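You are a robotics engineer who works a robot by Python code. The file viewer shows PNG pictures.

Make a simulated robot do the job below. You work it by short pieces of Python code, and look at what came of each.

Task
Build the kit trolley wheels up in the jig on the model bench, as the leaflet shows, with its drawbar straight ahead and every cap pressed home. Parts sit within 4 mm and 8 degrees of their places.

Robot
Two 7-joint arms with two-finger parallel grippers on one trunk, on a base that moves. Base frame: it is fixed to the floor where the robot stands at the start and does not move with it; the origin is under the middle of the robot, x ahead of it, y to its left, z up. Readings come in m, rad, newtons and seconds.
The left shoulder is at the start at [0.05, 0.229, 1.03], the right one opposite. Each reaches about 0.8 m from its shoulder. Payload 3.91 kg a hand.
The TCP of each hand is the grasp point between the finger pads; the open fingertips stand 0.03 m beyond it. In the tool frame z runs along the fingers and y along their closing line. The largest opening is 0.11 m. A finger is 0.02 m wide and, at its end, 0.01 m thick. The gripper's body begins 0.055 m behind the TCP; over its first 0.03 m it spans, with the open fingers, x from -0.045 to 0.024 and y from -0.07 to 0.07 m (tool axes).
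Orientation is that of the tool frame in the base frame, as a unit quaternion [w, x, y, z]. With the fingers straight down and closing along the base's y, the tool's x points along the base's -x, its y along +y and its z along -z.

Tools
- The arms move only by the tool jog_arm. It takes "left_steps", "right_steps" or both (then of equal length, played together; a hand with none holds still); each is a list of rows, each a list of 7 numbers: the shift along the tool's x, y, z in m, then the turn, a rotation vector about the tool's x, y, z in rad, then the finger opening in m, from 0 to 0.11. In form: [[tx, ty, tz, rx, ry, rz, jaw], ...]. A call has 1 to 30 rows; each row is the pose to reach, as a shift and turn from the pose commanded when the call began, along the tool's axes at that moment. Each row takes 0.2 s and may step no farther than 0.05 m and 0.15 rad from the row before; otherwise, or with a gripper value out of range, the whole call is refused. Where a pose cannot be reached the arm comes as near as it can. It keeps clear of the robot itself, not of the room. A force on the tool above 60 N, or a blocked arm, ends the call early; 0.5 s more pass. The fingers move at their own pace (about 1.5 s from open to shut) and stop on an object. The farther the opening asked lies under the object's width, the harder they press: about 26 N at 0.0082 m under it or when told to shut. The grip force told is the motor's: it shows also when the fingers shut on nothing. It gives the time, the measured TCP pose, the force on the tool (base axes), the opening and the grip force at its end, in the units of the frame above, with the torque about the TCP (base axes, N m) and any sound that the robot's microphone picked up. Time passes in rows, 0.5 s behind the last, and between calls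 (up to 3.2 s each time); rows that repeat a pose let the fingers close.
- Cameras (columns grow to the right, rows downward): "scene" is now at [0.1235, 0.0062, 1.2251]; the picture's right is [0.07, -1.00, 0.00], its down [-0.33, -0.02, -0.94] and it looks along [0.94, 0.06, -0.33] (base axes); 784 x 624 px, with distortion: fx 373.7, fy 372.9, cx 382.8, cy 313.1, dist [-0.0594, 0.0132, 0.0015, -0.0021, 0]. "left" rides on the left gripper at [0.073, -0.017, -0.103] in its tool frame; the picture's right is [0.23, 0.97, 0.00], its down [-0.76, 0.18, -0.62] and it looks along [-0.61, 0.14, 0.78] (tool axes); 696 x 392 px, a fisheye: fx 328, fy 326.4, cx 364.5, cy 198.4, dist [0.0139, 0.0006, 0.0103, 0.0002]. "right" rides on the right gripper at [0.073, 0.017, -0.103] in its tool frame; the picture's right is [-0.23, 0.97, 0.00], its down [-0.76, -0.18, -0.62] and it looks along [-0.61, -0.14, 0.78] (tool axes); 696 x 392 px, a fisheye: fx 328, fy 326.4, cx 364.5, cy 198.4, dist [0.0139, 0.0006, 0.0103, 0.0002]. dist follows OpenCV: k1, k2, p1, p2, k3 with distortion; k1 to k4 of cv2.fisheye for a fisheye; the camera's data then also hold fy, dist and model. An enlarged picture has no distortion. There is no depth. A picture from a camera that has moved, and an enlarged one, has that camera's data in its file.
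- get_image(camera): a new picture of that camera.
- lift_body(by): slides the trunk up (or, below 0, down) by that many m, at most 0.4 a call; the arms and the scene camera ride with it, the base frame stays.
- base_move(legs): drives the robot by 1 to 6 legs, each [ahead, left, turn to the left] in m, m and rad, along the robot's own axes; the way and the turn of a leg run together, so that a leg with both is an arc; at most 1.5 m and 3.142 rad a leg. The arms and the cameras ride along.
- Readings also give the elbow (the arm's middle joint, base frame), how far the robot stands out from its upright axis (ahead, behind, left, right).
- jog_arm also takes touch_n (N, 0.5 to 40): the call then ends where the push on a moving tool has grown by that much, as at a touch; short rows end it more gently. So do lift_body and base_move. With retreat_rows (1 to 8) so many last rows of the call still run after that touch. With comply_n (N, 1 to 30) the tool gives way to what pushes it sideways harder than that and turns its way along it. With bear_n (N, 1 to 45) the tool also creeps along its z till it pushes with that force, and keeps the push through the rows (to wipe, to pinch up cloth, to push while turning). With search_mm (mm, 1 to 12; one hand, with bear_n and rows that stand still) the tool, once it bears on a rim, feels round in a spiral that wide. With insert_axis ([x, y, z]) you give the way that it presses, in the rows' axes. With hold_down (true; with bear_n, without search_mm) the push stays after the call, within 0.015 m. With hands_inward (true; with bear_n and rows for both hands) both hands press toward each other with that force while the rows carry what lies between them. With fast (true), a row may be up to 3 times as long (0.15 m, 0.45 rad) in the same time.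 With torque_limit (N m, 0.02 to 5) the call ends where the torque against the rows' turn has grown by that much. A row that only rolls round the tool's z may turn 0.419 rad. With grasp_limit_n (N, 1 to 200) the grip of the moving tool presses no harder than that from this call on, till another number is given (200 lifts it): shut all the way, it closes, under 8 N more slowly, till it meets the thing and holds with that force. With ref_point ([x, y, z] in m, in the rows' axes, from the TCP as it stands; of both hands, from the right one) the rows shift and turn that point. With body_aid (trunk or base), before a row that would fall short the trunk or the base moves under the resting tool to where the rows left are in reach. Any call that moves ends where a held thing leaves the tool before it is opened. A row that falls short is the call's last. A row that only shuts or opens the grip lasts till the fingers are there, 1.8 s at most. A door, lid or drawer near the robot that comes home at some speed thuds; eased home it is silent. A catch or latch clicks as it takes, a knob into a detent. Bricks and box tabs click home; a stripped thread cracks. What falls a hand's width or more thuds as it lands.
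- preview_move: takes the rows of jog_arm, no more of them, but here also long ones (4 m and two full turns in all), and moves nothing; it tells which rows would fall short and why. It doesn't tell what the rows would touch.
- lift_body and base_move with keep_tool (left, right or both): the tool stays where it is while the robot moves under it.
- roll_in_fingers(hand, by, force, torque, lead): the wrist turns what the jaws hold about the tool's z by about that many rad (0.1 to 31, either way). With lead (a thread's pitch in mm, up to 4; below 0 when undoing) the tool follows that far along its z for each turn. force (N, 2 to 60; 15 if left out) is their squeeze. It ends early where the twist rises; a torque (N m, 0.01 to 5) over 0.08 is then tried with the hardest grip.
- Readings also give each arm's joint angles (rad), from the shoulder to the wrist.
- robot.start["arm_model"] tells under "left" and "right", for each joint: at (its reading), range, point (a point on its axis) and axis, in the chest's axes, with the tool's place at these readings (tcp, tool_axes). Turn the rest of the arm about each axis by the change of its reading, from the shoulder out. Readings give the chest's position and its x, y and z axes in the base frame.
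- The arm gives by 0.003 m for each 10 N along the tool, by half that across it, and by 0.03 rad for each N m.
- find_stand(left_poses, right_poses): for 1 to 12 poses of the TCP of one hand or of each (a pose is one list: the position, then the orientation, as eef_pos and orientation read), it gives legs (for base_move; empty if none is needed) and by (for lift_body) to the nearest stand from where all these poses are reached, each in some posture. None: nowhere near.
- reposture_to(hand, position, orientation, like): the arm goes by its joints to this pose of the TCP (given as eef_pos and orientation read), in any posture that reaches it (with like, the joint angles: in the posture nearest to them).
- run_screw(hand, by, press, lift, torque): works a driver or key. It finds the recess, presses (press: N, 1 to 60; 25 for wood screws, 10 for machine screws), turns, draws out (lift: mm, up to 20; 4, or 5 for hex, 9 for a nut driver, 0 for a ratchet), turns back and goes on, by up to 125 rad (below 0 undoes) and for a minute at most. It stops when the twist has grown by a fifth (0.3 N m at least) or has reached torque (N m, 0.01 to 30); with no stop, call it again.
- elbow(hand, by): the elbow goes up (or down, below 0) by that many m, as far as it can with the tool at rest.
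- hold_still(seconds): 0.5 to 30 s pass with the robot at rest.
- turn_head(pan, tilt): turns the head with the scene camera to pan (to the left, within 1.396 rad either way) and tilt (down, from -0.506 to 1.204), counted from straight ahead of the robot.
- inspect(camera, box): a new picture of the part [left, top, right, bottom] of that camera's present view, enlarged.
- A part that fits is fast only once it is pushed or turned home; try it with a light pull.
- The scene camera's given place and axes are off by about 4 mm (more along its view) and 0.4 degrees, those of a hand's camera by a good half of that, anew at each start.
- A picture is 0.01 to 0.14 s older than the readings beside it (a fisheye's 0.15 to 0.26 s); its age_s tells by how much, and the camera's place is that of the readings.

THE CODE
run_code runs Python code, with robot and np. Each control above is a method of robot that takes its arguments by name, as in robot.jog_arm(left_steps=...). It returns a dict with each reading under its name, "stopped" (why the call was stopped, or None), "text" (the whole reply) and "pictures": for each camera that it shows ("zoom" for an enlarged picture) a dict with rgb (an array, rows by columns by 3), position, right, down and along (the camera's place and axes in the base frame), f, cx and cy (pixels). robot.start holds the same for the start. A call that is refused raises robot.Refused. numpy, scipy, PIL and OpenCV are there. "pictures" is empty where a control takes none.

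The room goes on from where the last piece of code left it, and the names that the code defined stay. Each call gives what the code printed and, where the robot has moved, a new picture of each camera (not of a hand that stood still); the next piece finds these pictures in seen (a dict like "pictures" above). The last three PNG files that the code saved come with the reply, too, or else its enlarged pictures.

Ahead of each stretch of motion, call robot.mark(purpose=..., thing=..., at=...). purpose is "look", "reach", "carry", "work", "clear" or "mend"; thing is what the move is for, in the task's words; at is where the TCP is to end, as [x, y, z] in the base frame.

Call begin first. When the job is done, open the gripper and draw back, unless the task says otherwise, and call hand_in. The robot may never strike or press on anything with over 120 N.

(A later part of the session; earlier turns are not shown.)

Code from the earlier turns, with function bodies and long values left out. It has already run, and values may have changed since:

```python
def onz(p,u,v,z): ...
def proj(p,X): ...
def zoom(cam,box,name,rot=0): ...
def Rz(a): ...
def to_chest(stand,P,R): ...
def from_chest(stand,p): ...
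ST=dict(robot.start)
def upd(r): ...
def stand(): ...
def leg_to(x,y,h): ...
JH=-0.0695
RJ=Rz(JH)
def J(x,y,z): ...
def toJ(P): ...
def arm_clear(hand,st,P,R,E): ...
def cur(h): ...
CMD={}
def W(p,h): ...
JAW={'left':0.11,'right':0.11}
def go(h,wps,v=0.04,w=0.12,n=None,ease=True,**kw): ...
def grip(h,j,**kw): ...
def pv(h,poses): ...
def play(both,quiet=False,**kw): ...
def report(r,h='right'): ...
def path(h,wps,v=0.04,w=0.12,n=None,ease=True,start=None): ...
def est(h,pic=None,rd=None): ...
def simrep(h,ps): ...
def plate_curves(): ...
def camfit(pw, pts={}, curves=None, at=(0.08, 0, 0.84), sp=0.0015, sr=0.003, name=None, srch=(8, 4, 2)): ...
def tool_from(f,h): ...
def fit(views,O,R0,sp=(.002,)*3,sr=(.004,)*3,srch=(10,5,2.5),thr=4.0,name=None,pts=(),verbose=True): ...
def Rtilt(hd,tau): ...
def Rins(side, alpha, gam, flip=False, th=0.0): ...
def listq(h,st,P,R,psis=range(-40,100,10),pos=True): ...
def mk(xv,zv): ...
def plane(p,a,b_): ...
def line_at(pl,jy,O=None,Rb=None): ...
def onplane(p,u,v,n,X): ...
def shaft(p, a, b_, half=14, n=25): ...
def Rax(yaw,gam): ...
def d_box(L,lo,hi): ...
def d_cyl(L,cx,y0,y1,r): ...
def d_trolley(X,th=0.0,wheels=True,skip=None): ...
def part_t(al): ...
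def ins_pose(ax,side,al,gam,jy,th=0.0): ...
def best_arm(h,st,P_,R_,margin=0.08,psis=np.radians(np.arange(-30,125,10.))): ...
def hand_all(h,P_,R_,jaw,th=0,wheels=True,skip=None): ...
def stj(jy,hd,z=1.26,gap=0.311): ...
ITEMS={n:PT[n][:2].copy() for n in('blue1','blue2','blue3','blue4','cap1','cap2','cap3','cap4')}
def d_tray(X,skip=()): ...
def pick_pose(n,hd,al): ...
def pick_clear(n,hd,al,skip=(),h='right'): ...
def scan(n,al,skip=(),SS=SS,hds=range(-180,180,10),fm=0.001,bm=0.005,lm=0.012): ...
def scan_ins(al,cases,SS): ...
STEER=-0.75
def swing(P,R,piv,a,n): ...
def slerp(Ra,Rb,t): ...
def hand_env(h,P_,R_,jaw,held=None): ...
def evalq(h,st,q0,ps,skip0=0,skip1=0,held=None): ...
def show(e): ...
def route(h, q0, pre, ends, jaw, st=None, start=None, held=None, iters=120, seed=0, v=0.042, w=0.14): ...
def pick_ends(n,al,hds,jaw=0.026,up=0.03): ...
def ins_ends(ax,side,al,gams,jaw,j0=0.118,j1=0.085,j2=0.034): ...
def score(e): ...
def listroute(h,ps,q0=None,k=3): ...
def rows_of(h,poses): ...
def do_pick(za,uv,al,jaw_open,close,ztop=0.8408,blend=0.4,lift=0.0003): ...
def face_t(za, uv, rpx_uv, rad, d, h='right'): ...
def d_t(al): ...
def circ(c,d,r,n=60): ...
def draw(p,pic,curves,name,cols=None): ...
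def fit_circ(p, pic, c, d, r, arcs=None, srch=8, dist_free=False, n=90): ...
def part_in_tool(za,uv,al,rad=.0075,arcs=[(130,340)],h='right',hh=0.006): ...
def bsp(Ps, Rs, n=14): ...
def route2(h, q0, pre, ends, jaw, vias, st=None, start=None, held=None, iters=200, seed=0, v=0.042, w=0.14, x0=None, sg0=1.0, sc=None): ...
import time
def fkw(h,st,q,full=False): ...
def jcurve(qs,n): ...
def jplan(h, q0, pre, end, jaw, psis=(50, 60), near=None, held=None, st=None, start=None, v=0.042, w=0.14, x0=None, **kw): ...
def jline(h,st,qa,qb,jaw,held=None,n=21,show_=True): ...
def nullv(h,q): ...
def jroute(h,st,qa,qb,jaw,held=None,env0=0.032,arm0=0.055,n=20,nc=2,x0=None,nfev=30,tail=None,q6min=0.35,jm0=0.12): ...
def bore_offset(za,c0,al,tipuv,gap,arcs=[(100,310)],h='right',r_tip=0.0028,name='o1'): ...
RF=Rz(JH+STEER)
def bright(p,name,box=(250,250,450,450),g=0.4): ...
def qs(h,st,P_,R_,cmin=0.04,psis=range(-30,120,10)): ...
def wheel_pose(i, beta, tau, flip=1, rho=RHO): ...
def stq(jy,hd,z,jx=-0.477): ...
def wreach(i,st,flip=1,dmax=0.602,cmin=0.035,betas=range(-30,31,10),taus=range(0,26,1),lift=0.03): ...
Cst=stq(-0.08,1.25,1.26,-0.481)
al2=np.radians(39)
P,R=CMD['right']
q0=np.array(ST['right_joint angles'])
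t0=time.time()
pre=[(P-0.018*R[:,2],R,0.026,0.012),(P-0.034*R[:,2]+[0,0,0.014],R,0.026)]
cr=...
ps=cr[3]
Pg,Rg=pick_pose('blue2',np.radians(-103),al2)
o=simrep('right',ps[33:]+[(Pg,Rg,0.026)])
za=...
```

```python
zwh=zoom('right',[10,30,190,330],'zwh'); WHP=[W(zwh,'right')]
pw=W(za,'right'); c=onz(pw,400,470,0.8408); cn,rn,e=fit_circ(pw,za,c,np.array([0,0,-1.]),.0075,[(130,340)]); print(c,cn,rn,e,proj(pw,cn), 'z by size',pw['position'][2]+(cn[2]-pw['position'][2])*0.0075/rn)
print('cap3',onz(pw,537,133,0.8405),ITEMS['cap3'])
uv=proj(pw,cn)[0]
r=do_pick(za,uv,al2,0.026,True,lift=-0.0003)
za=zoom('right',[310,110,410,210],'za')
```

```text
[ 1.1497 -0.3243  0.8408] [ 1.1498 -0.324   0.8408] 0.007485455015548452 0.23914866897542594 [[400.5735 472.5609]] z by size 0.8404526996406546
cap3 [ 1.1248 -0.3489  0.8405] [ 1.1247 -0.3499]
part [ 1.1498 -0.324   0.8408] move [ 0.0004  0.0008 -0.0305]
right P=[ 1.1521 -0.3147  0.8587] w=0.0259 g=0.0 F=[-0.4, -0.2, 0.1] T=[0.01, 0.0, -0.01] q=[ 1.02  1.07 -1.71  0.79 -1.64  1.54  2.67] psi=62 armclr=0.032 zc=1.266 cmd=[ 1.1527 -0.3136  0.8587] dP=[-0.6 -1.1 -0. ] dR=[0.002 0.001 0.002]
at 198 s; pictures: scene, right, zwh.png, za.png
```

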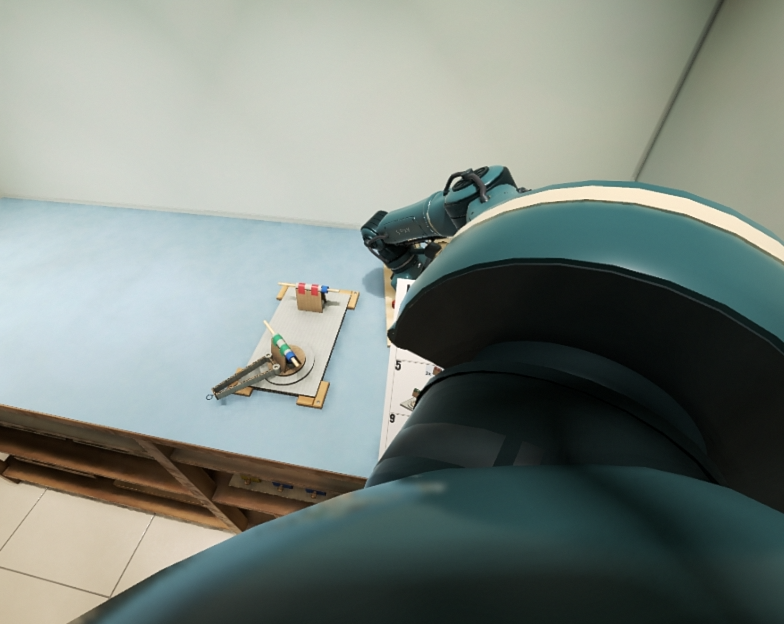

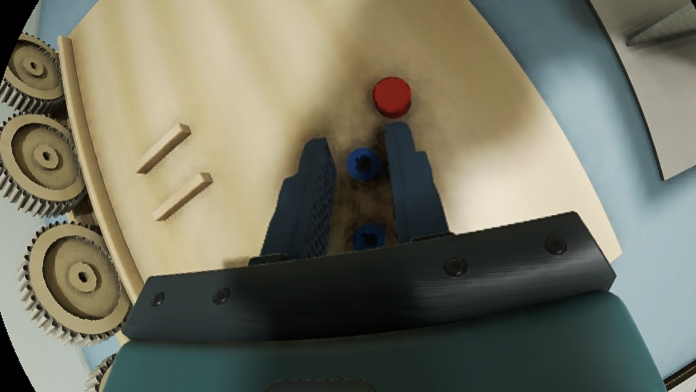

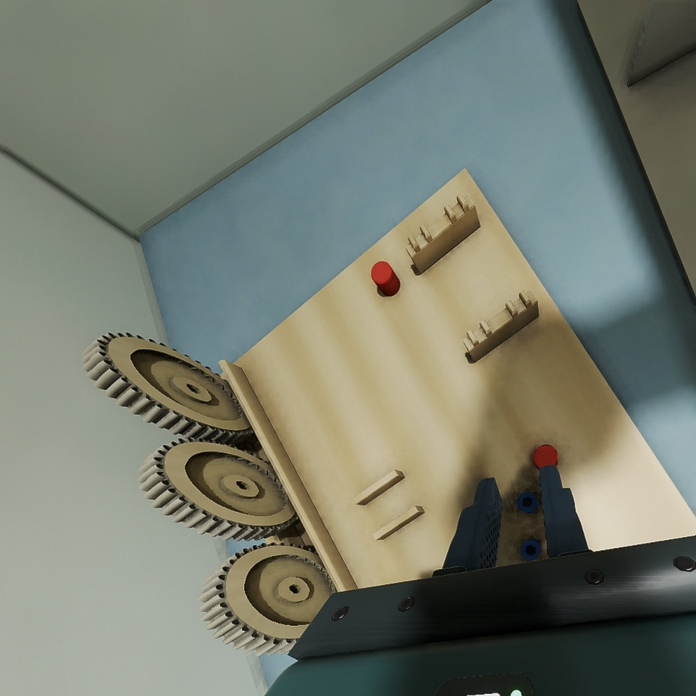

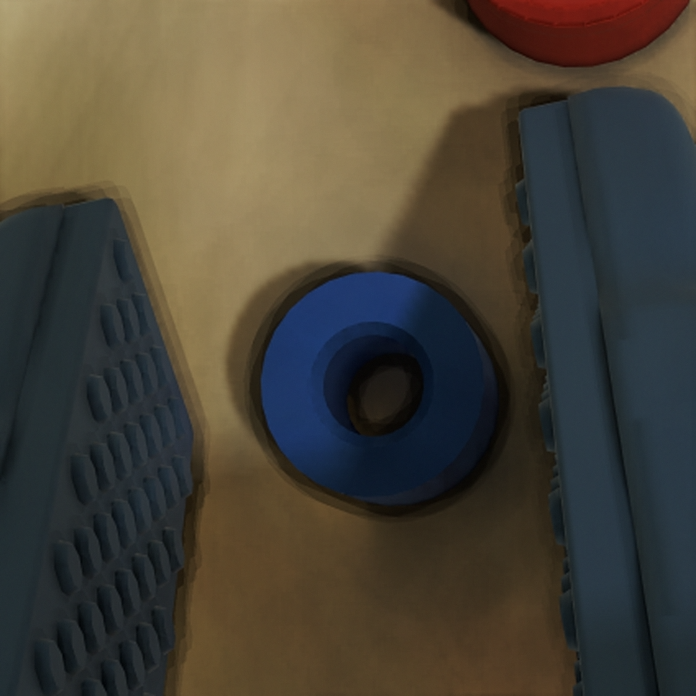

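```python
c0=part_in_tool(za,(372,384),al2)
if abs(c0[1]-0.0003)<0.002 and np.linalg.norm(c0-part_t(al2))<0.0035:
    r=grip('right',0.005)
    za=zoom('right',[320,120,404,204],'za')
    zwh2=zoom('right',[10,200,150,350],'zwh2'); WHP.append(W(zwh2,'right'))
```

```text
face [-0.0037  0.0015  0.0216] err 0.19 centre [-0.0075  0.0015  0.0263] nominal [-0.0069  0.      0.0261]
right P=[ 1.152  -0.3146  0.8586] w=0.0138 g=21.1 F=[0.0, -0.2, 0.2] T=[-0.01, 0.02, 0.05] q=[ 1.02  1.07 -1.71  0.79 -1.64  1.54  2.67] psi=62 armclr=0.032 zc=1.266 cmd=[ 1.1527 -0.3136  0.8587] dP=[-0.7 -1.  -0.1] dR=[0.002 0.001 0.002]
at 199 s; pictures: scene, right, za.png, zwh2.png
```

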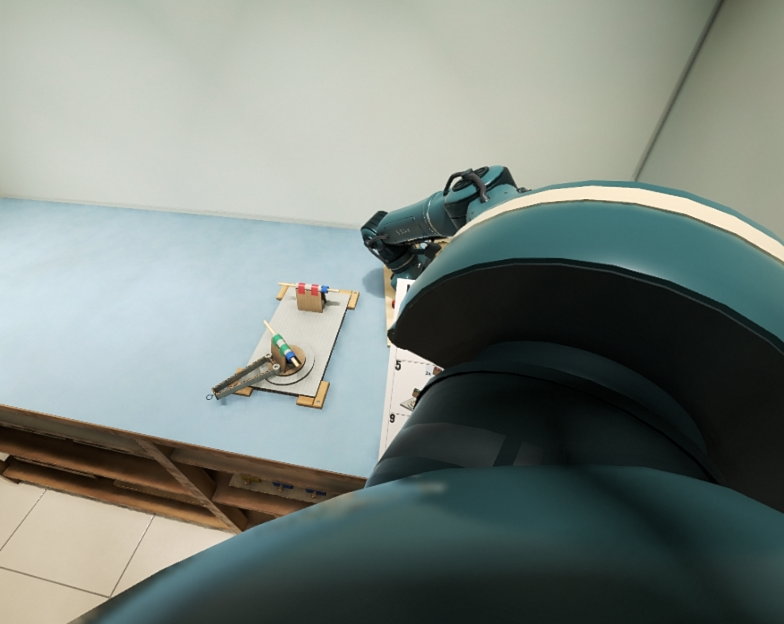

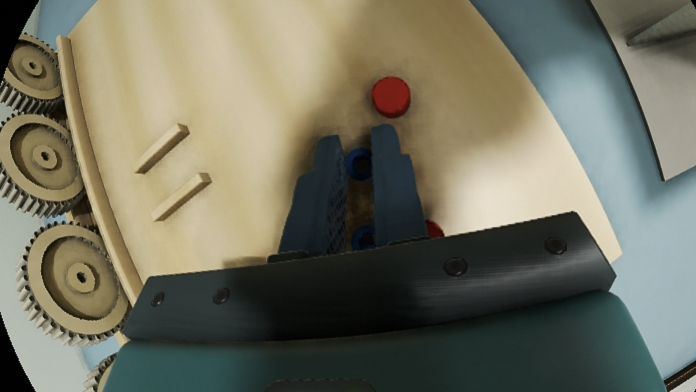

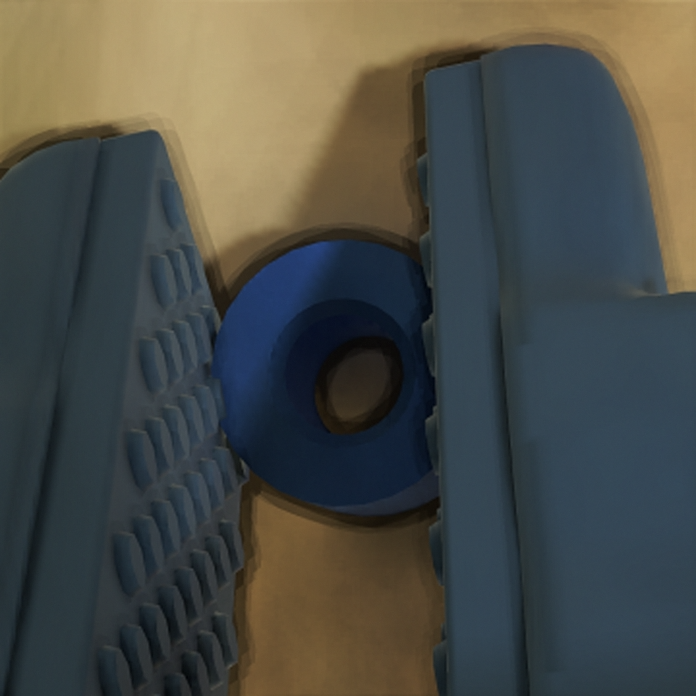

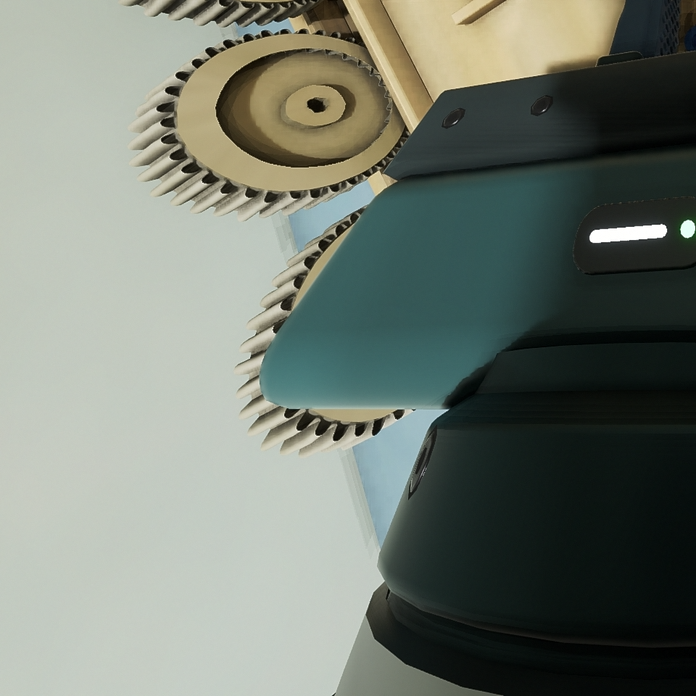

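```python
c0=part_in_tool(za,(345,372),al2,arcs=[(70,300)]); ITEMS.pop('blue2',None)
src='''
def xfer(sa,sb,P_,R_):
    # where a pose that rides with the robot at stand sa is at stand sb
    p,r_=to_chest(sa,P_,R_); return from_chest(sb,p),Rz(sb[2])@r_
def ride(h,sa,sb,q,jaw,held=None,n=12):
    o=[]
    for t in np.linspace(0,1,n):
        s=tuple(np.array(sa)*(1-t)+np.array(sb)*t); P_,R_,E=fkw(h,s,q,True); o.append((hand_env(h,P_,R_,jaw,held),arm_clear(h,s,P_,R_,E)))
    return np.min(o,0)
def drive(sb,hands=('right',),**kw):
    sa=stand(); r=upd(robot.base_move(legs=[leg_to(*sb[:3])],**kw)); s2=stand(); sa=(*sa[:3],s2[3])
    for h in hands: CMD[h]=xfer(sa,s2,*CMD[h]); report(r,h)
    print('stand',np.round(s2,4),'jig',np.round(toJ([s2[0],s2[1],0]),4)); return r
'''
open('h_x.py','w').write(src); exec(compile(src,'h_x.py','exec'))
A=stand(); Cst=stq(-0.08,1.25,A[3],-0.481); gRL=np.radians(20)
Ph,Rh=ins_pose('R',1,al2,gRL,0.105); Ph=Ph+[0,0,0.06]
PA,RA=xfer(Cst,A,Ph,Rh); print(PA,RA[:,2])
P,R=CMD['right']; q0=np.array(ST['right_joint angles']); held=circ(c0,d_t(al2),0.009,8)
pre=[(P+[0,0,0.015],R,0.005,0.012),(P+[0,0,0.04],R,0.005)]
cr=jplan('right',q0,pre,([(PA,RA,0.005)],[],'ride'),0.005,psis=(60,),near=np.array([1.3,0.9,-2.2,0.9,-1.6,1.7,0.]),held=held,nfev=15)
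listroute('right',cr[3]); print('ride',ride('right',A,Cst,cr[2]['q'],0.005,held), leg_to(*Cst[:3]))
```

```text
face [-0.0033  0.0006  0.0211] err 0.27 centre [-0.007   0.0006  0.0258] nominal [-0.0069  0.      0.0261]
[ 1.13   -0.232   0.9584] [ 0.0465 -0.8051 -0.5914]
jroute cost 0.49 env 0.039 arm 0.056 len 0.10 qend [ 1.33  0.98 -1.89  1.03 -1.82  1.91 -0.01]
   ride 60 score 49.2 n=25 arm=0.039 armend=0.057 env=0.039 err=0.0 jm=0.101 jmend=0.101 dq=0.129 psi=66.953 q=[ 1.329  0.983 -1.889  1.033 -1.826  1.906 -0.012] q4=0.827 q6=1.906
0 [ 1.153 -0.314  0.865] z [-0.14 -0.61 -0.78] q [ 1.03  1.09 -1.71  0.83 -1.65  1.55  2.69] psi 61 arm 0.039 env 0.004
3 [ 1.151 -0.308  0.902] z [-0.13 -0.64 -0.76] q [ 1.13  1.16 -1.72  0.96 -1.7   1.65  2.53] psi 65 arm 0.059 env 0.040
6 [ 1.149 -0.296  0.91 ] z [-0.1  -0.68 -0.73] q [ 1.16  1.13 -1.74  0.97 -1.74  1.7   2.16] psi 66 arm 0.058 env 0.042
9 [ 1.146 -0.285  0.917] z [-0.07 -0.71 -0.7 ] q [ 1.19  1.1  -1.77  0.98 -1.77  1.74  1.78] psi 66 arm 0.057 env 0.048
12 [ 1.144 -0.273  0.925] z [-0.04 -0.73 -0.68] q [ 1.22  1.07 -1.79  0.99 -1.79  1.77  1.41] psi 67 arm 0.057 env 0.046
15 [ 1.141 -0.262  0.933] z [-0.01 -0.76 -0.65] q [ 1.25  1.05 -1.82  1.01 -1.81  1.81  1.03] psi 67 arm 0.056 env 0.052
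18 [ 1.137 -0.251  0.942] z [ 0.01 -0.78 -0.63] q [ 1.28  1.02 -1.84  1.02 -1.82  1.84  0.65] psi 67 arm 0.056 env 0.044
21 [ 1.133 -0.24   0.951] z [ 0.04 -0.79 -0.61] q [ 1.31  1.   -1.87  1.03 -1.83  1.88  0.26] psi 67 arm 0.056 env 0.061
24 [ 1.13  -0.232  0.958] z [ 0.05 -0.81 -0.59] q [ 1.33  0.98 -1.89  1.03 -1.83  1.91 -0.01] psi 67 arm 0.057 env 0.056
24 [ 1.13  -0.232  0.958] z [ 0.05 -0.81 -0.59] q [ 1.33  0.98 -1.89  1.03 -1.83  1.91 -0.01] psi 67 arm 0.057 env 0.056
ride [0.0427 0.0572] [0.20871564980575583, 0.06143557927454764, 0.14300000000000002]
at 199 s; pictures: none, as the robot has not moved
```

```python
Pf,Rf=ins_pose('R',1,al2,gRL,0.034)
robot.mark(purpose='carry',thing='blue spacer onto the rear axle, left end',at=[float(x) for x in Pf])
r=play({'right':cr[3]})
print('ride',ride('right',stand(),(*Cst[:3],stand()[3]),ST['right_joint angles'],0.005,held))
r=drive(Cst)
print(cur('right')[0],Ph)
```

```text
right P=[ 1.1292 -0.2322  0.9591] w=0.0138 g=21.0 F=[0.4, 0.5, 0.4] T=[0.0, -0.01, 0.06] q=[ 1.33  0.98 -1.89  1.02 -1.82  1.9  -0.02] psi=68 armclr=0.056 zc=1.267 cmd=[ 1.13   -0.232   0.9584] dP=[-0.8 -0.2  0.7] dR=[0.003 0.001 0.001]
ride [0.0427 0.0577]
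right P=[1.1308 0.0725 0.9586] w=0.0138 g=20.8 F=[-0.8, 0.0, 0.1] T=[0.02, -0.01, -0.03] q=[ 1.33  0.98 -1.89  1.02 -1.82  1.91 -0.02] psi=67 armclr=0.182 zc=1.267 cmd=[1.1287 0.0757 0.9584] dP=[ 2.1 -3.2  0.2] dR=[-0.002 -0.001 -0.005]
stand [ 0.4803 -0.0937  1.257   1.2673] jig [-0.4867 -0.0877  0.    ]
[1.1308 0.0725 0.9586] [1.1361 0.0785 0.9584]
at 206 s; pictures: scene, right, left
```

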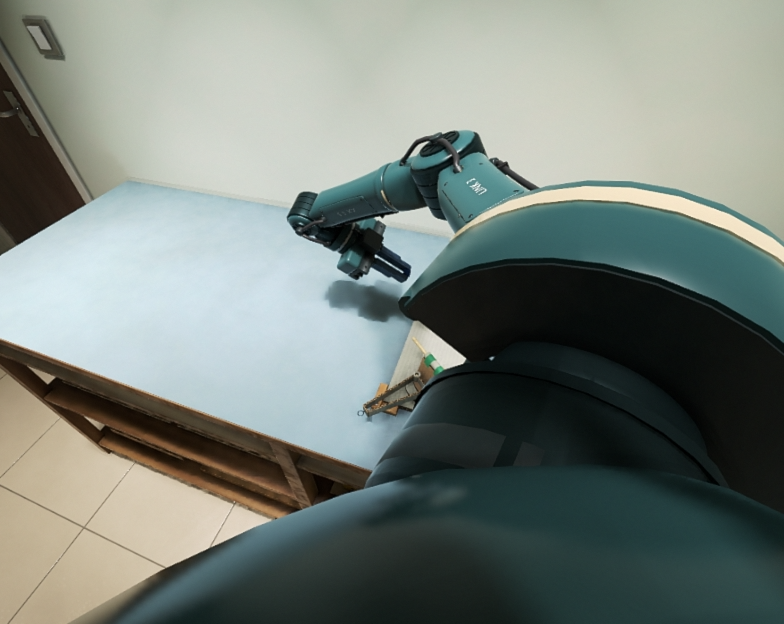

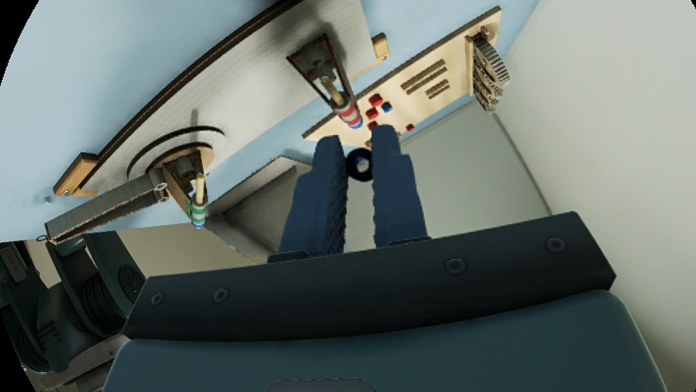

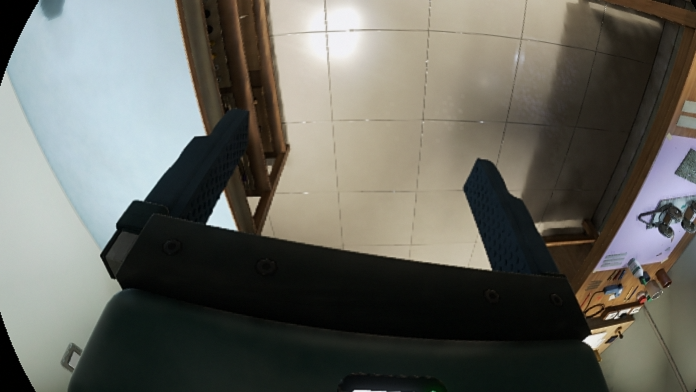

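```python
zwh3=zoom('right',[455,15,535,125],'zwh3'); WHP.append(W(zwh3,'right'))
zw=zoom('right',[40,0,420,240],'zw'); fw=camfit(W(zw,'right'),at=(0.12,0.03,0.84),name='o2',srch=(12,6,3,2),sp=0.003); Pt,Rt_=tool_from(fw,'right'); Pe,Re=est('right',zw)
print('by plate',toJ(Pt+Rt_@c0),(Rt_@d_t(al2))@RJ,'readings',toJ(Pe+Re@c0),'cmd',toJ(CMD['right'][0]+CMD['right'][1]@c0))
```

```text
fit [-0.58  1.51 -0.26 -3.21  0.32 -1.59] n 283 med 0.05 in<1px 279 pts []
by plate [0.156  0.0975 0.9493] [ 0.003  -1.     -0.0018] readings [0.1554 0.0993 0.9488] cmd [0.1529 0.102  0.9486]
at 206 s; pictures: zwh3.png, zw.png, o2.png
```

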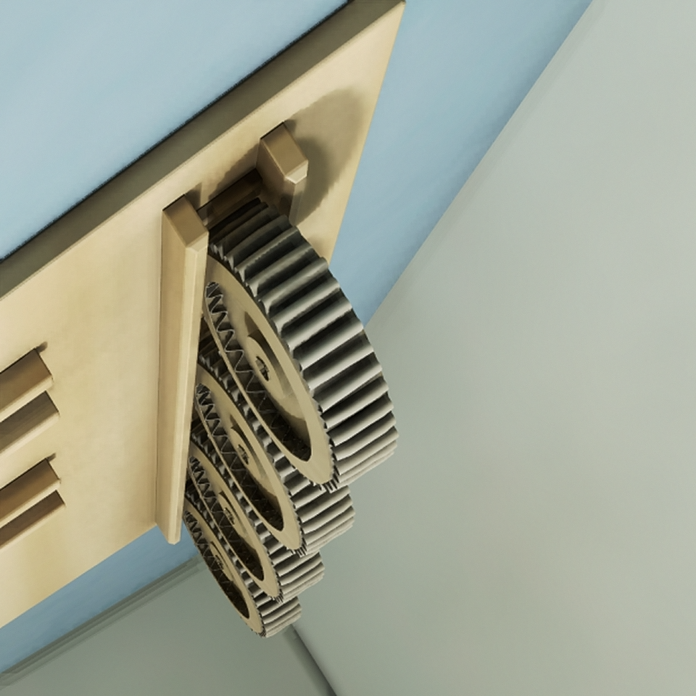

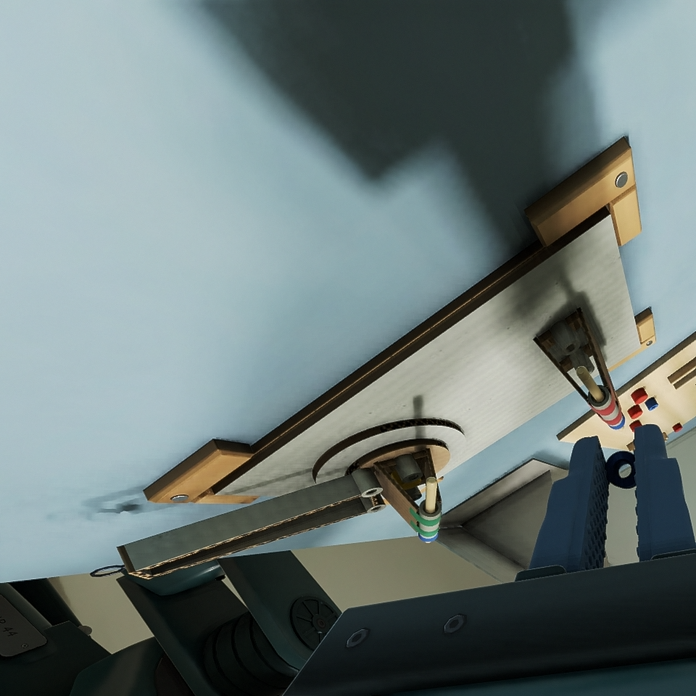

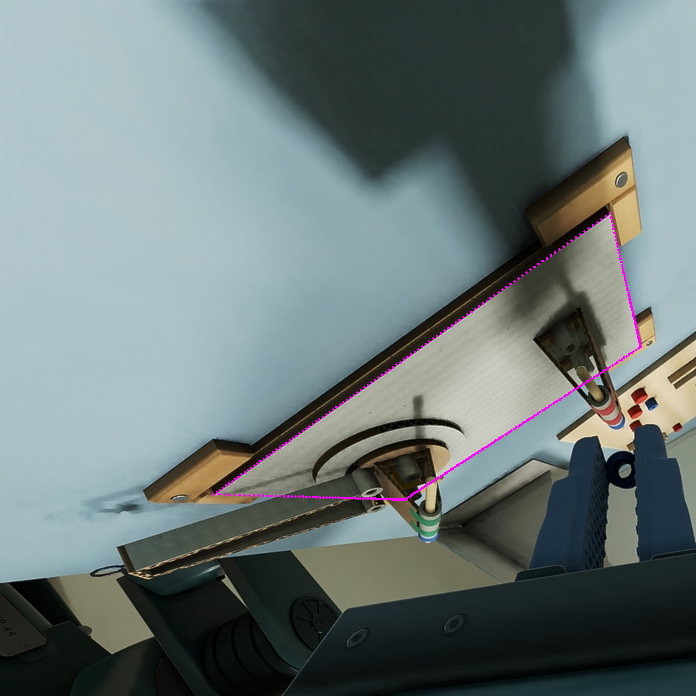

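```python
CMD['right']=(Pt.copy(),Rt_.copy()); Rh=ins_pose('R',1,al2,gRL,0.1)[1]
def hov(ax,side,R_,c0,jy,dx=0.0,z=0.8872,th=None):
    t=(STEER if th is None else th) if ax=='F' else 0.0
    return J(0 if ax=='F' else 0.1594,0,z)+Rz(JH+t)@[dx,side*jy,0]-R_@c0
ps=path('right',[(hov('R',1,Rh,c0,0.098,z=0.90),Rh,None,0.03),(hov('R',1,Rh,c0,0.093,z=0.8876),Rh,None,0.01),(hov('R',1,Rh,c0,0.082),Rh,None,0.004)])
simrep('right',ps); r=play({'right':ps})
za=zoom('right',[320,120,404,204],'za')
zw=zoom('right',[60,0,440,240],'zw'); fw=camfit(W(zw,'right'),at=(0.12,0.03,0.84),name='o2'); Pt,Rt_=tool_from(fw,'right'); print('by plate',toJ(Pt+Rt_@c0),(Rt_@d_t(al2))@RJ)
```

```text
sim n=8 end q=[ 1.18  0.92 -1.9   0.89 -1.8   1.76 -0.03] psi 61..65 end 61  min arm 0.178 hand 0.261 err 0.0001
right P=[1.1341 0.0563 0.8977] w=0.0138 g=20.6 F=[0.2, -0.4, -0.4] T=[-0.01, 0.03, 0.02] q=[ 1.18  0.91 -1.89  0.88 -1.81  1.77 -0.03] psi=62 armclr=0.178 zc=1.267 cmd=[1.1341 0.0554 0.8971] dP=[0.  0.9 0.6] dR=[-0.003  0.001  0.001]
fit [ 0.26 -0.77  0.81 -3.62  0.38 -1.66] n 274 med 0.09 in<1px 256 pts []
by plate [0.1589 0.0845 0.8872] [ 0.003  -1.     -0.0013]
at 208 s; pictures: scene, right, za.png, zw.png, o2.png
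```

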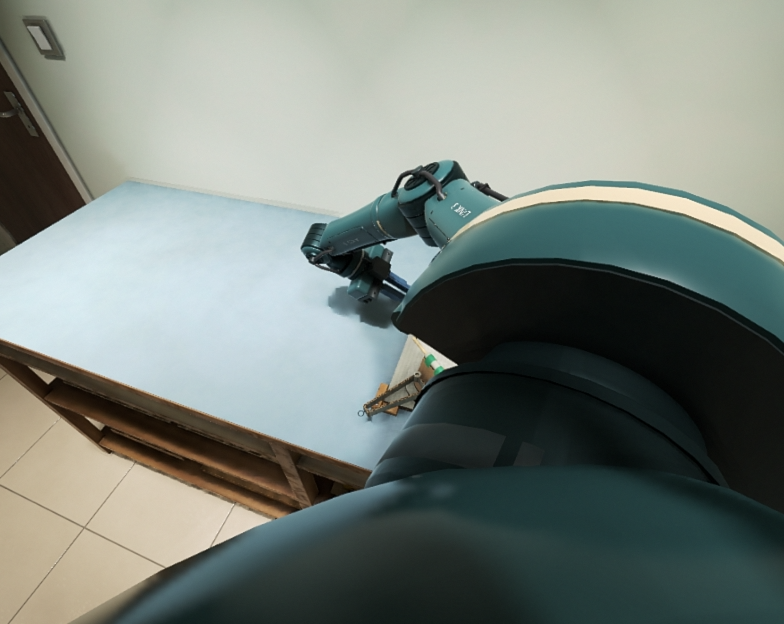

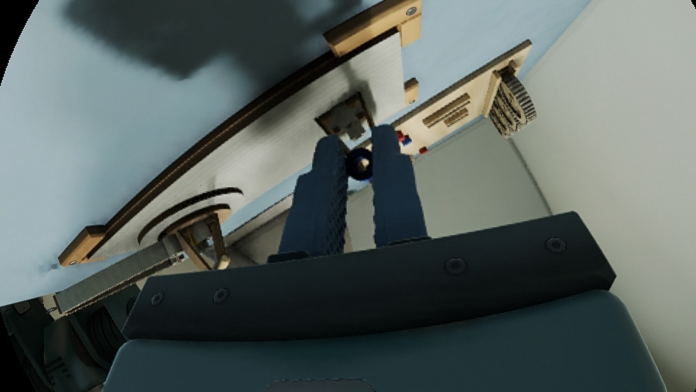

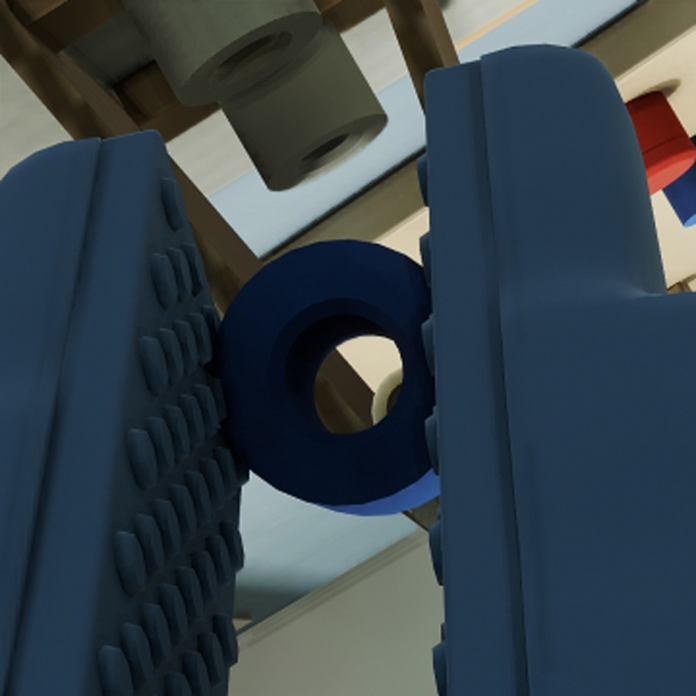

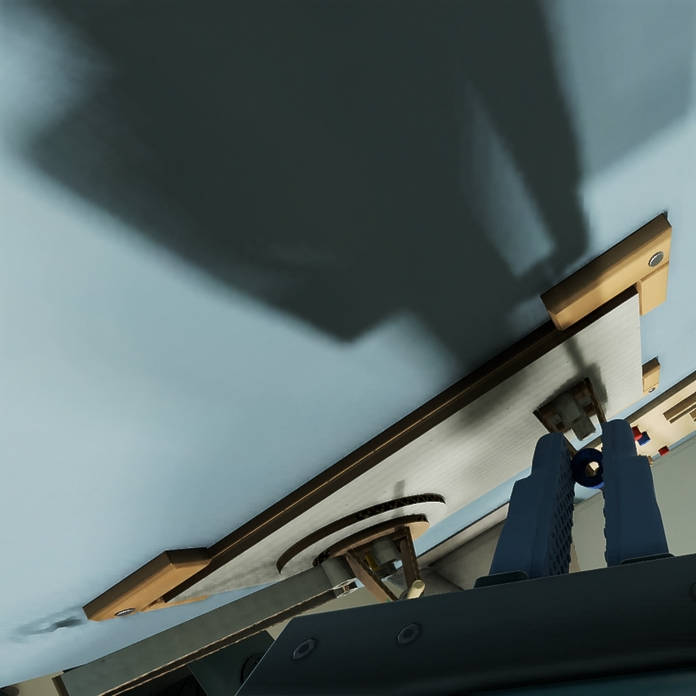

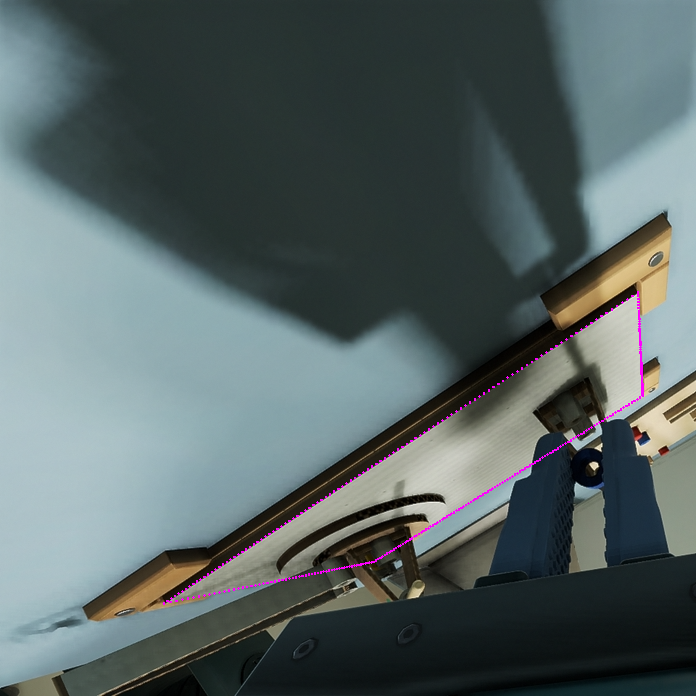

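```python
off=bore_offset(za,c0,al2,(415,410),0.010,arcs=[(165,240)]); o_=(Rt_@off)@RJ; print(off*1000,o_*1000)
P,R=CMD['right']
P1=P+RJ@np.array([o_[0],-0.003,o_[2]]); P2=P1+RJ@np.array([0,-0.005,0])
if np.linalg.norm(o_)<0.0025:
    r=go('right',[(P1,R,None,0.003),(P2,R,None,0.003)])
    za=zoom('right',[320,120,404,204],'za'); bright(za,'o2',(250,280,450,480))
```

```text
near [-0.0032  0.0006  0.0211] r 0.0075 axis [-0.6293 -0.004   0.7771] [-0.6293  0.      0.7771] far r 0.0034 tip r 0.0028 [0.3  0.25 0.3 ] [[413.8852 409.8019]]
[-0.241   1.1881 -0.1952] [1.0102 0.0021 0.6979]
right P=[1.1335 0.0501 0.8981] w=0.0138 g=21.0 F=[-0.5, 0.2, -0.7] T=[-0.03, -0.02, -0.01] q=[ 1.18  0.93 -1.89  0.92 -1.81  1.77 -0.02] psi=61 armclr=0.175 zc=1.267 cmd=[1.1345 0.0473 0.8978] dP=[-1.   2.8  0.3] dR=[-0.003  0.001  0.001]
at 210 s; pictures: scene, right, o1.png, za.png, o2.png
```

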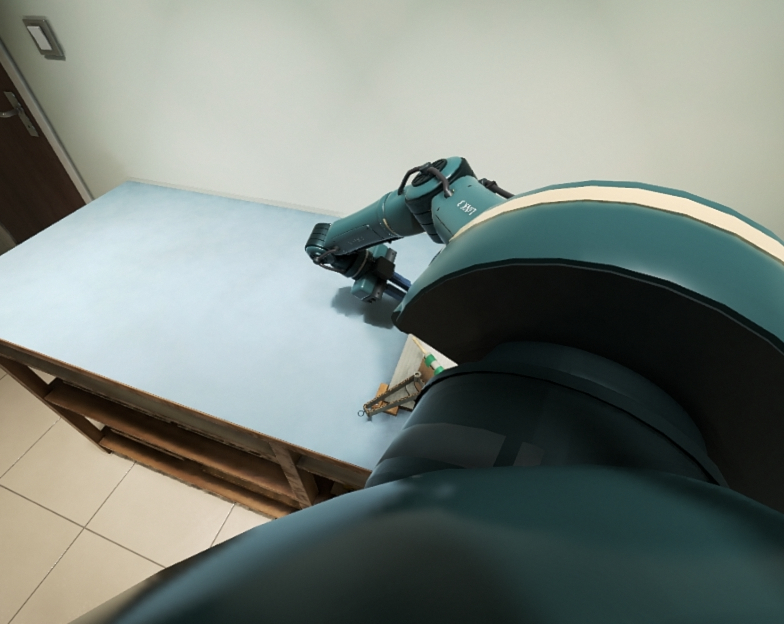

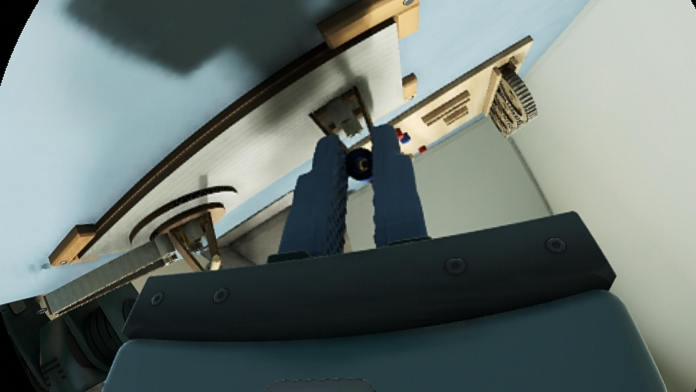

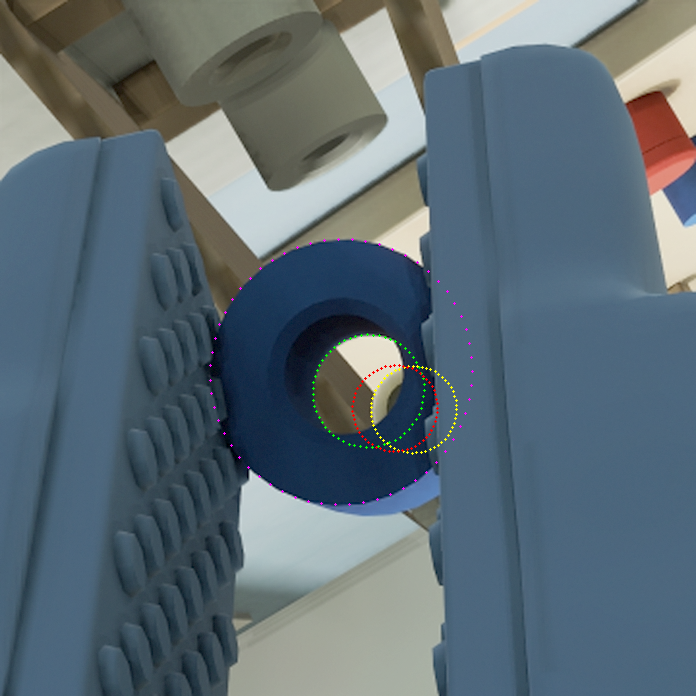

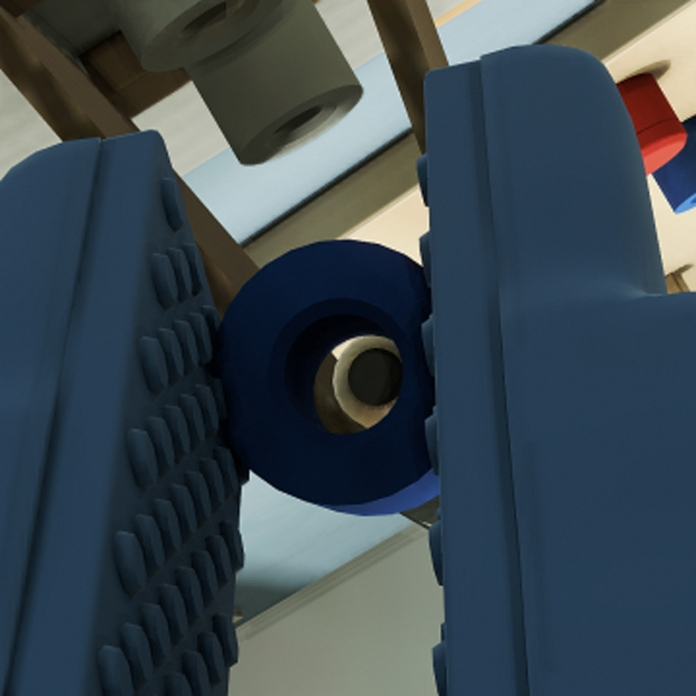

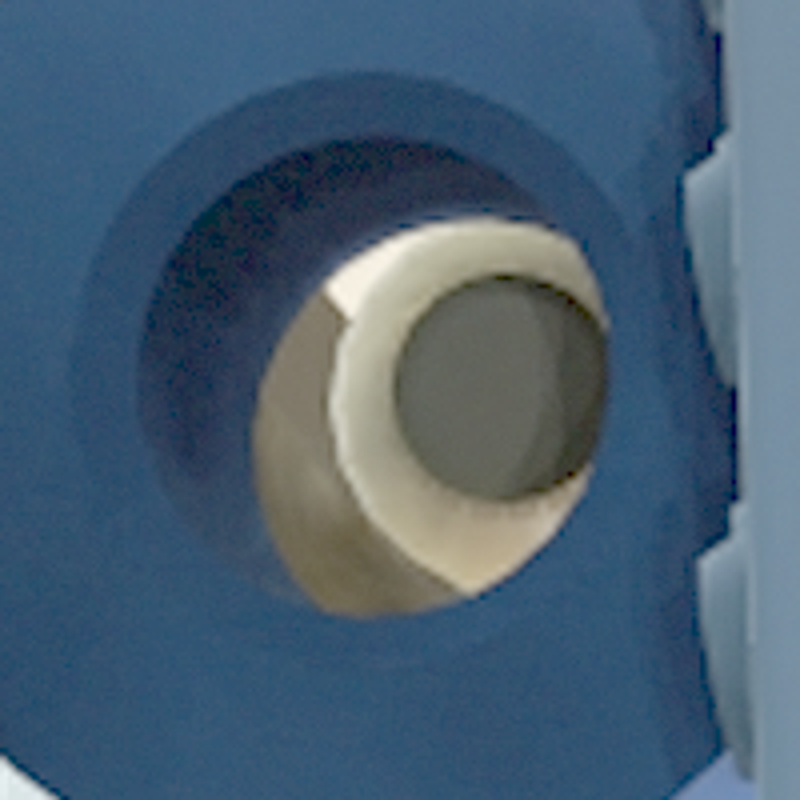

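```python
zw=zoom('right',[60,0,440,240],'zw'); fw=camfit(W(zw,'right'),at=(0.12,0.03,0.84)); Pt,Rt_=tool_from(fw,'right'); sp=toJ(Pt+Rt_@c0); print('by plate',sp)
gap=sp[1]-0.006-0.0685
off=bore_offset(za,c0,al2,(380,381),gap,arcs=[(110,230)]); o_=(Rt_@off)@RJ; print(gap,off*1000,o_*1000)
P,R=CMD['right']
P1=P+RJ@np.array([0.8*o_[0],-0.001,0.8*o_[2]]); P2=P1+RJ@np.array([0,-gap-0.002,0])
if np.linalg.norm(o_)<0.0018:
    r=go('right',[(P1,R,None,0.001),(P2,R,None,0.002)])
    za=zoom('right',[320,120,404,204],'za'); bright(za,'o2',(250,280,450,480))
```

```text
fit [-0.48  0.78 -0.4  -2.89 -0.06 -2.8 ] n 270 med 0.08 in<1px 252 pts []
by plate [0.1594 0.0763 0.8888]
near [-0.0032  0.0006  0.0211] r 0.0075 axis [-0.629  -0.004   0.7774] [-0.6293  0.      0.7771] far r 0.0034 tip r 0.0029 [0.25 0.23 0.37] [[378.9368 380.1136]]
0.0018214399426816075 [0.7934 0.2672 0.6425] [ 0.6003  0.003  -0.8679]
right P=[1.1344 0.0445 0.8967] w=0.0138 g=20.4 F=[0.2, -0.4, 0.7] T=[-0.01, 0.03, 0.04] q=[ 1.18  0.95 -1.89  0.94 -1.81  1.76 -0.01] psi=62 armclr=0.171 zc=1.267 cmd=[1.1347 0.0425 0.8971] dP=[-0.3  2.  -0.4] dR=[-0.002 -0.001  0.002]
at 211 s; pictures: scene, right, o1.png, za.png, o2.png
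```

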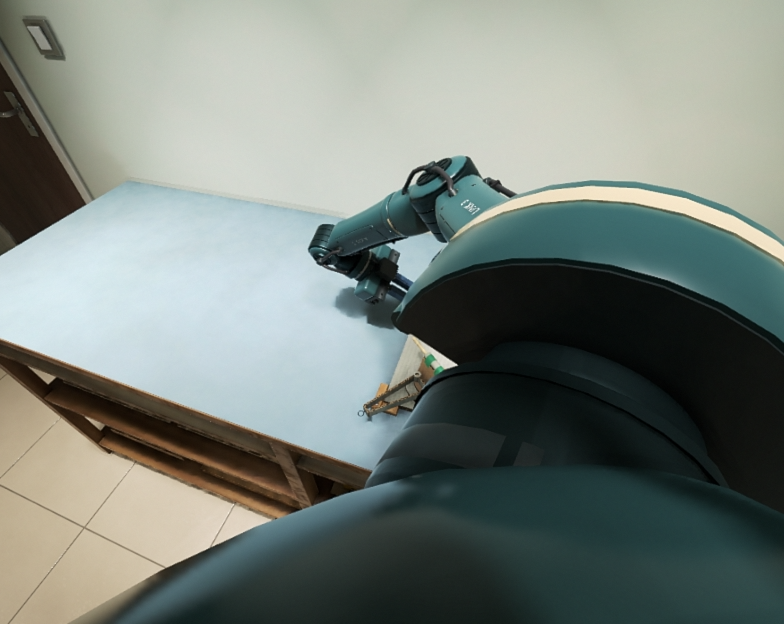

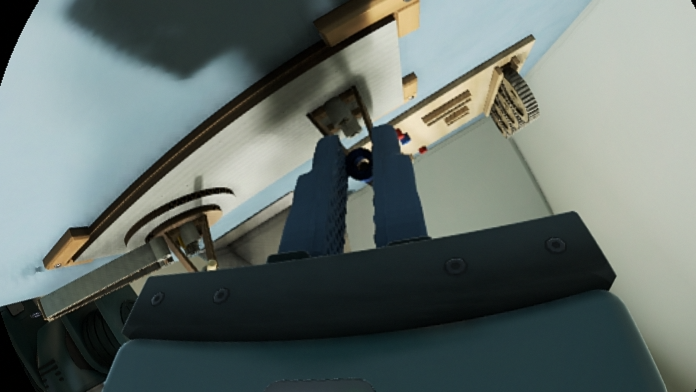

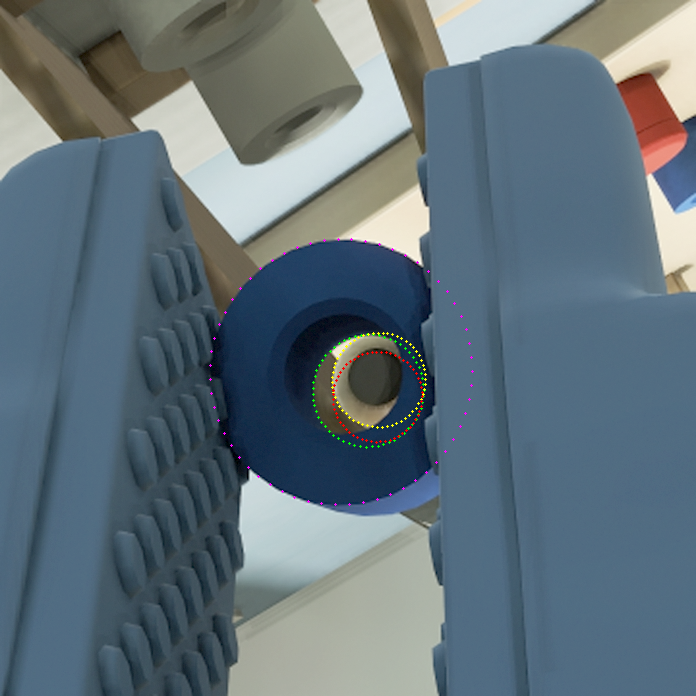

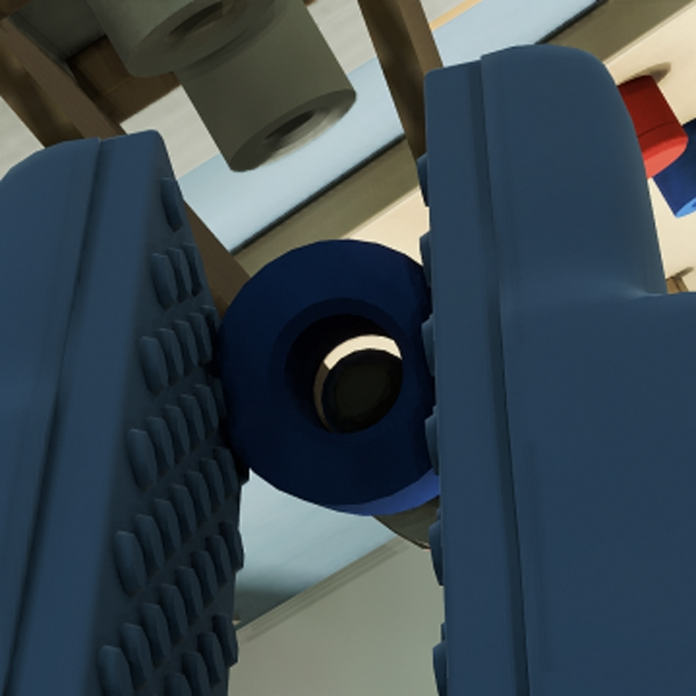

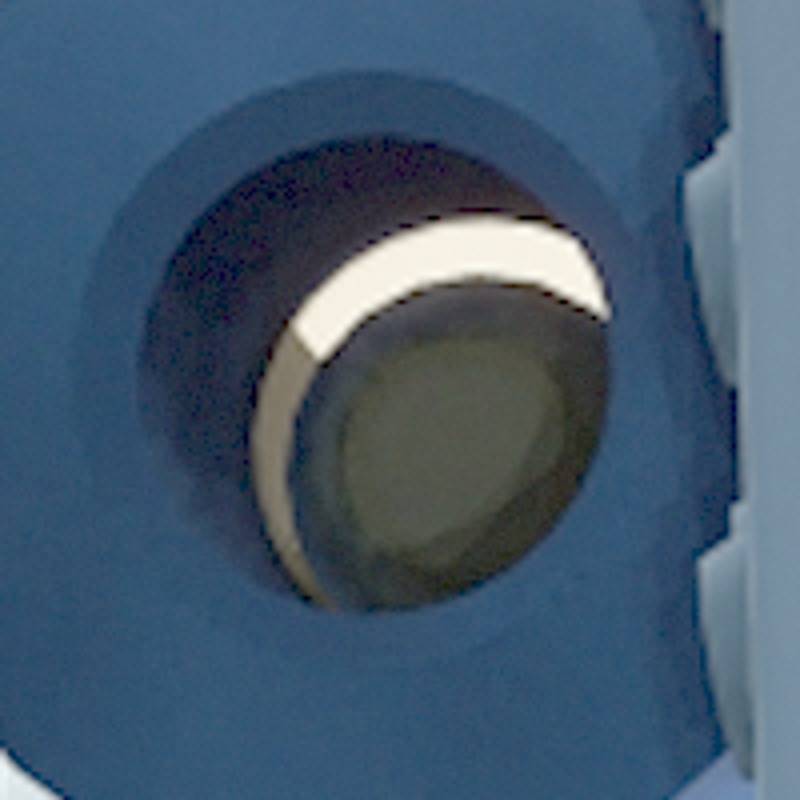

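```python
def plate_now(box,at,name=None,h='right'):
    zw=zoom(h,box,'zw'); fw=camfit(W(zw,h),at=at,name=name); return (*tool_from(fw,h),fw)
Pt,Rt_,fw=plate_now([60,0,440,240],(0.12,0.03,0.84)); sp=toJ(Pt+Rt_@c0); print('by plate',sp)
P,R=CMD['right']; L=sp[1]-0.0350; o_=np.array([0.0,0,0.0003])
r=go('right',[(P+RJ@(o_+[0,-0.004,0]),R,None,0.003),(P+RJ@(o_+[0,-L+0.005,0]),R,None,0.005),(P+RJ@(o_+[0,-L,0]),R,None,0.003)],touch_n=4)
za=zoom('right',[320,120,404,204],'za')
Pt,Rt_,fw=plate_now([60,0,440,240],(0.12,0.03,0.84)); print('by plate',toJ(Pt+Rt_@c0))
```

```text
fit [ 0.32  0.38 -0.58 -2.88 -0.48 -2.55] n 268 med 0.08 in<1px 249 pts []
by plate [0.16   0.0708 0.8874]
right P=[1.1318 0.0091 0.8981] w=0.0138 g=20.5 F=[0.2, 0.1, 0.3] T=[-0.02, 0.0, -0.04] q=[ 1.18  1.07 -1.9   1.09 -1.83  1.74  0.04] psi=61 armclr=0.153 zc=1.267 cmd=[1.1322 0.0068 0.8974] dP=[-0.4  2.3  0.7] dR=[-0.    -0.001 -0.001]
fit [-0.3   0.1   0.35 -2.33 -0.36 -4.02] n 269 med 0.07 in<1px 254 pts []
by plate [0.1608 0.0359 0.8875]
at 214 s; pictures: scene, right, za.png, zw.png
```

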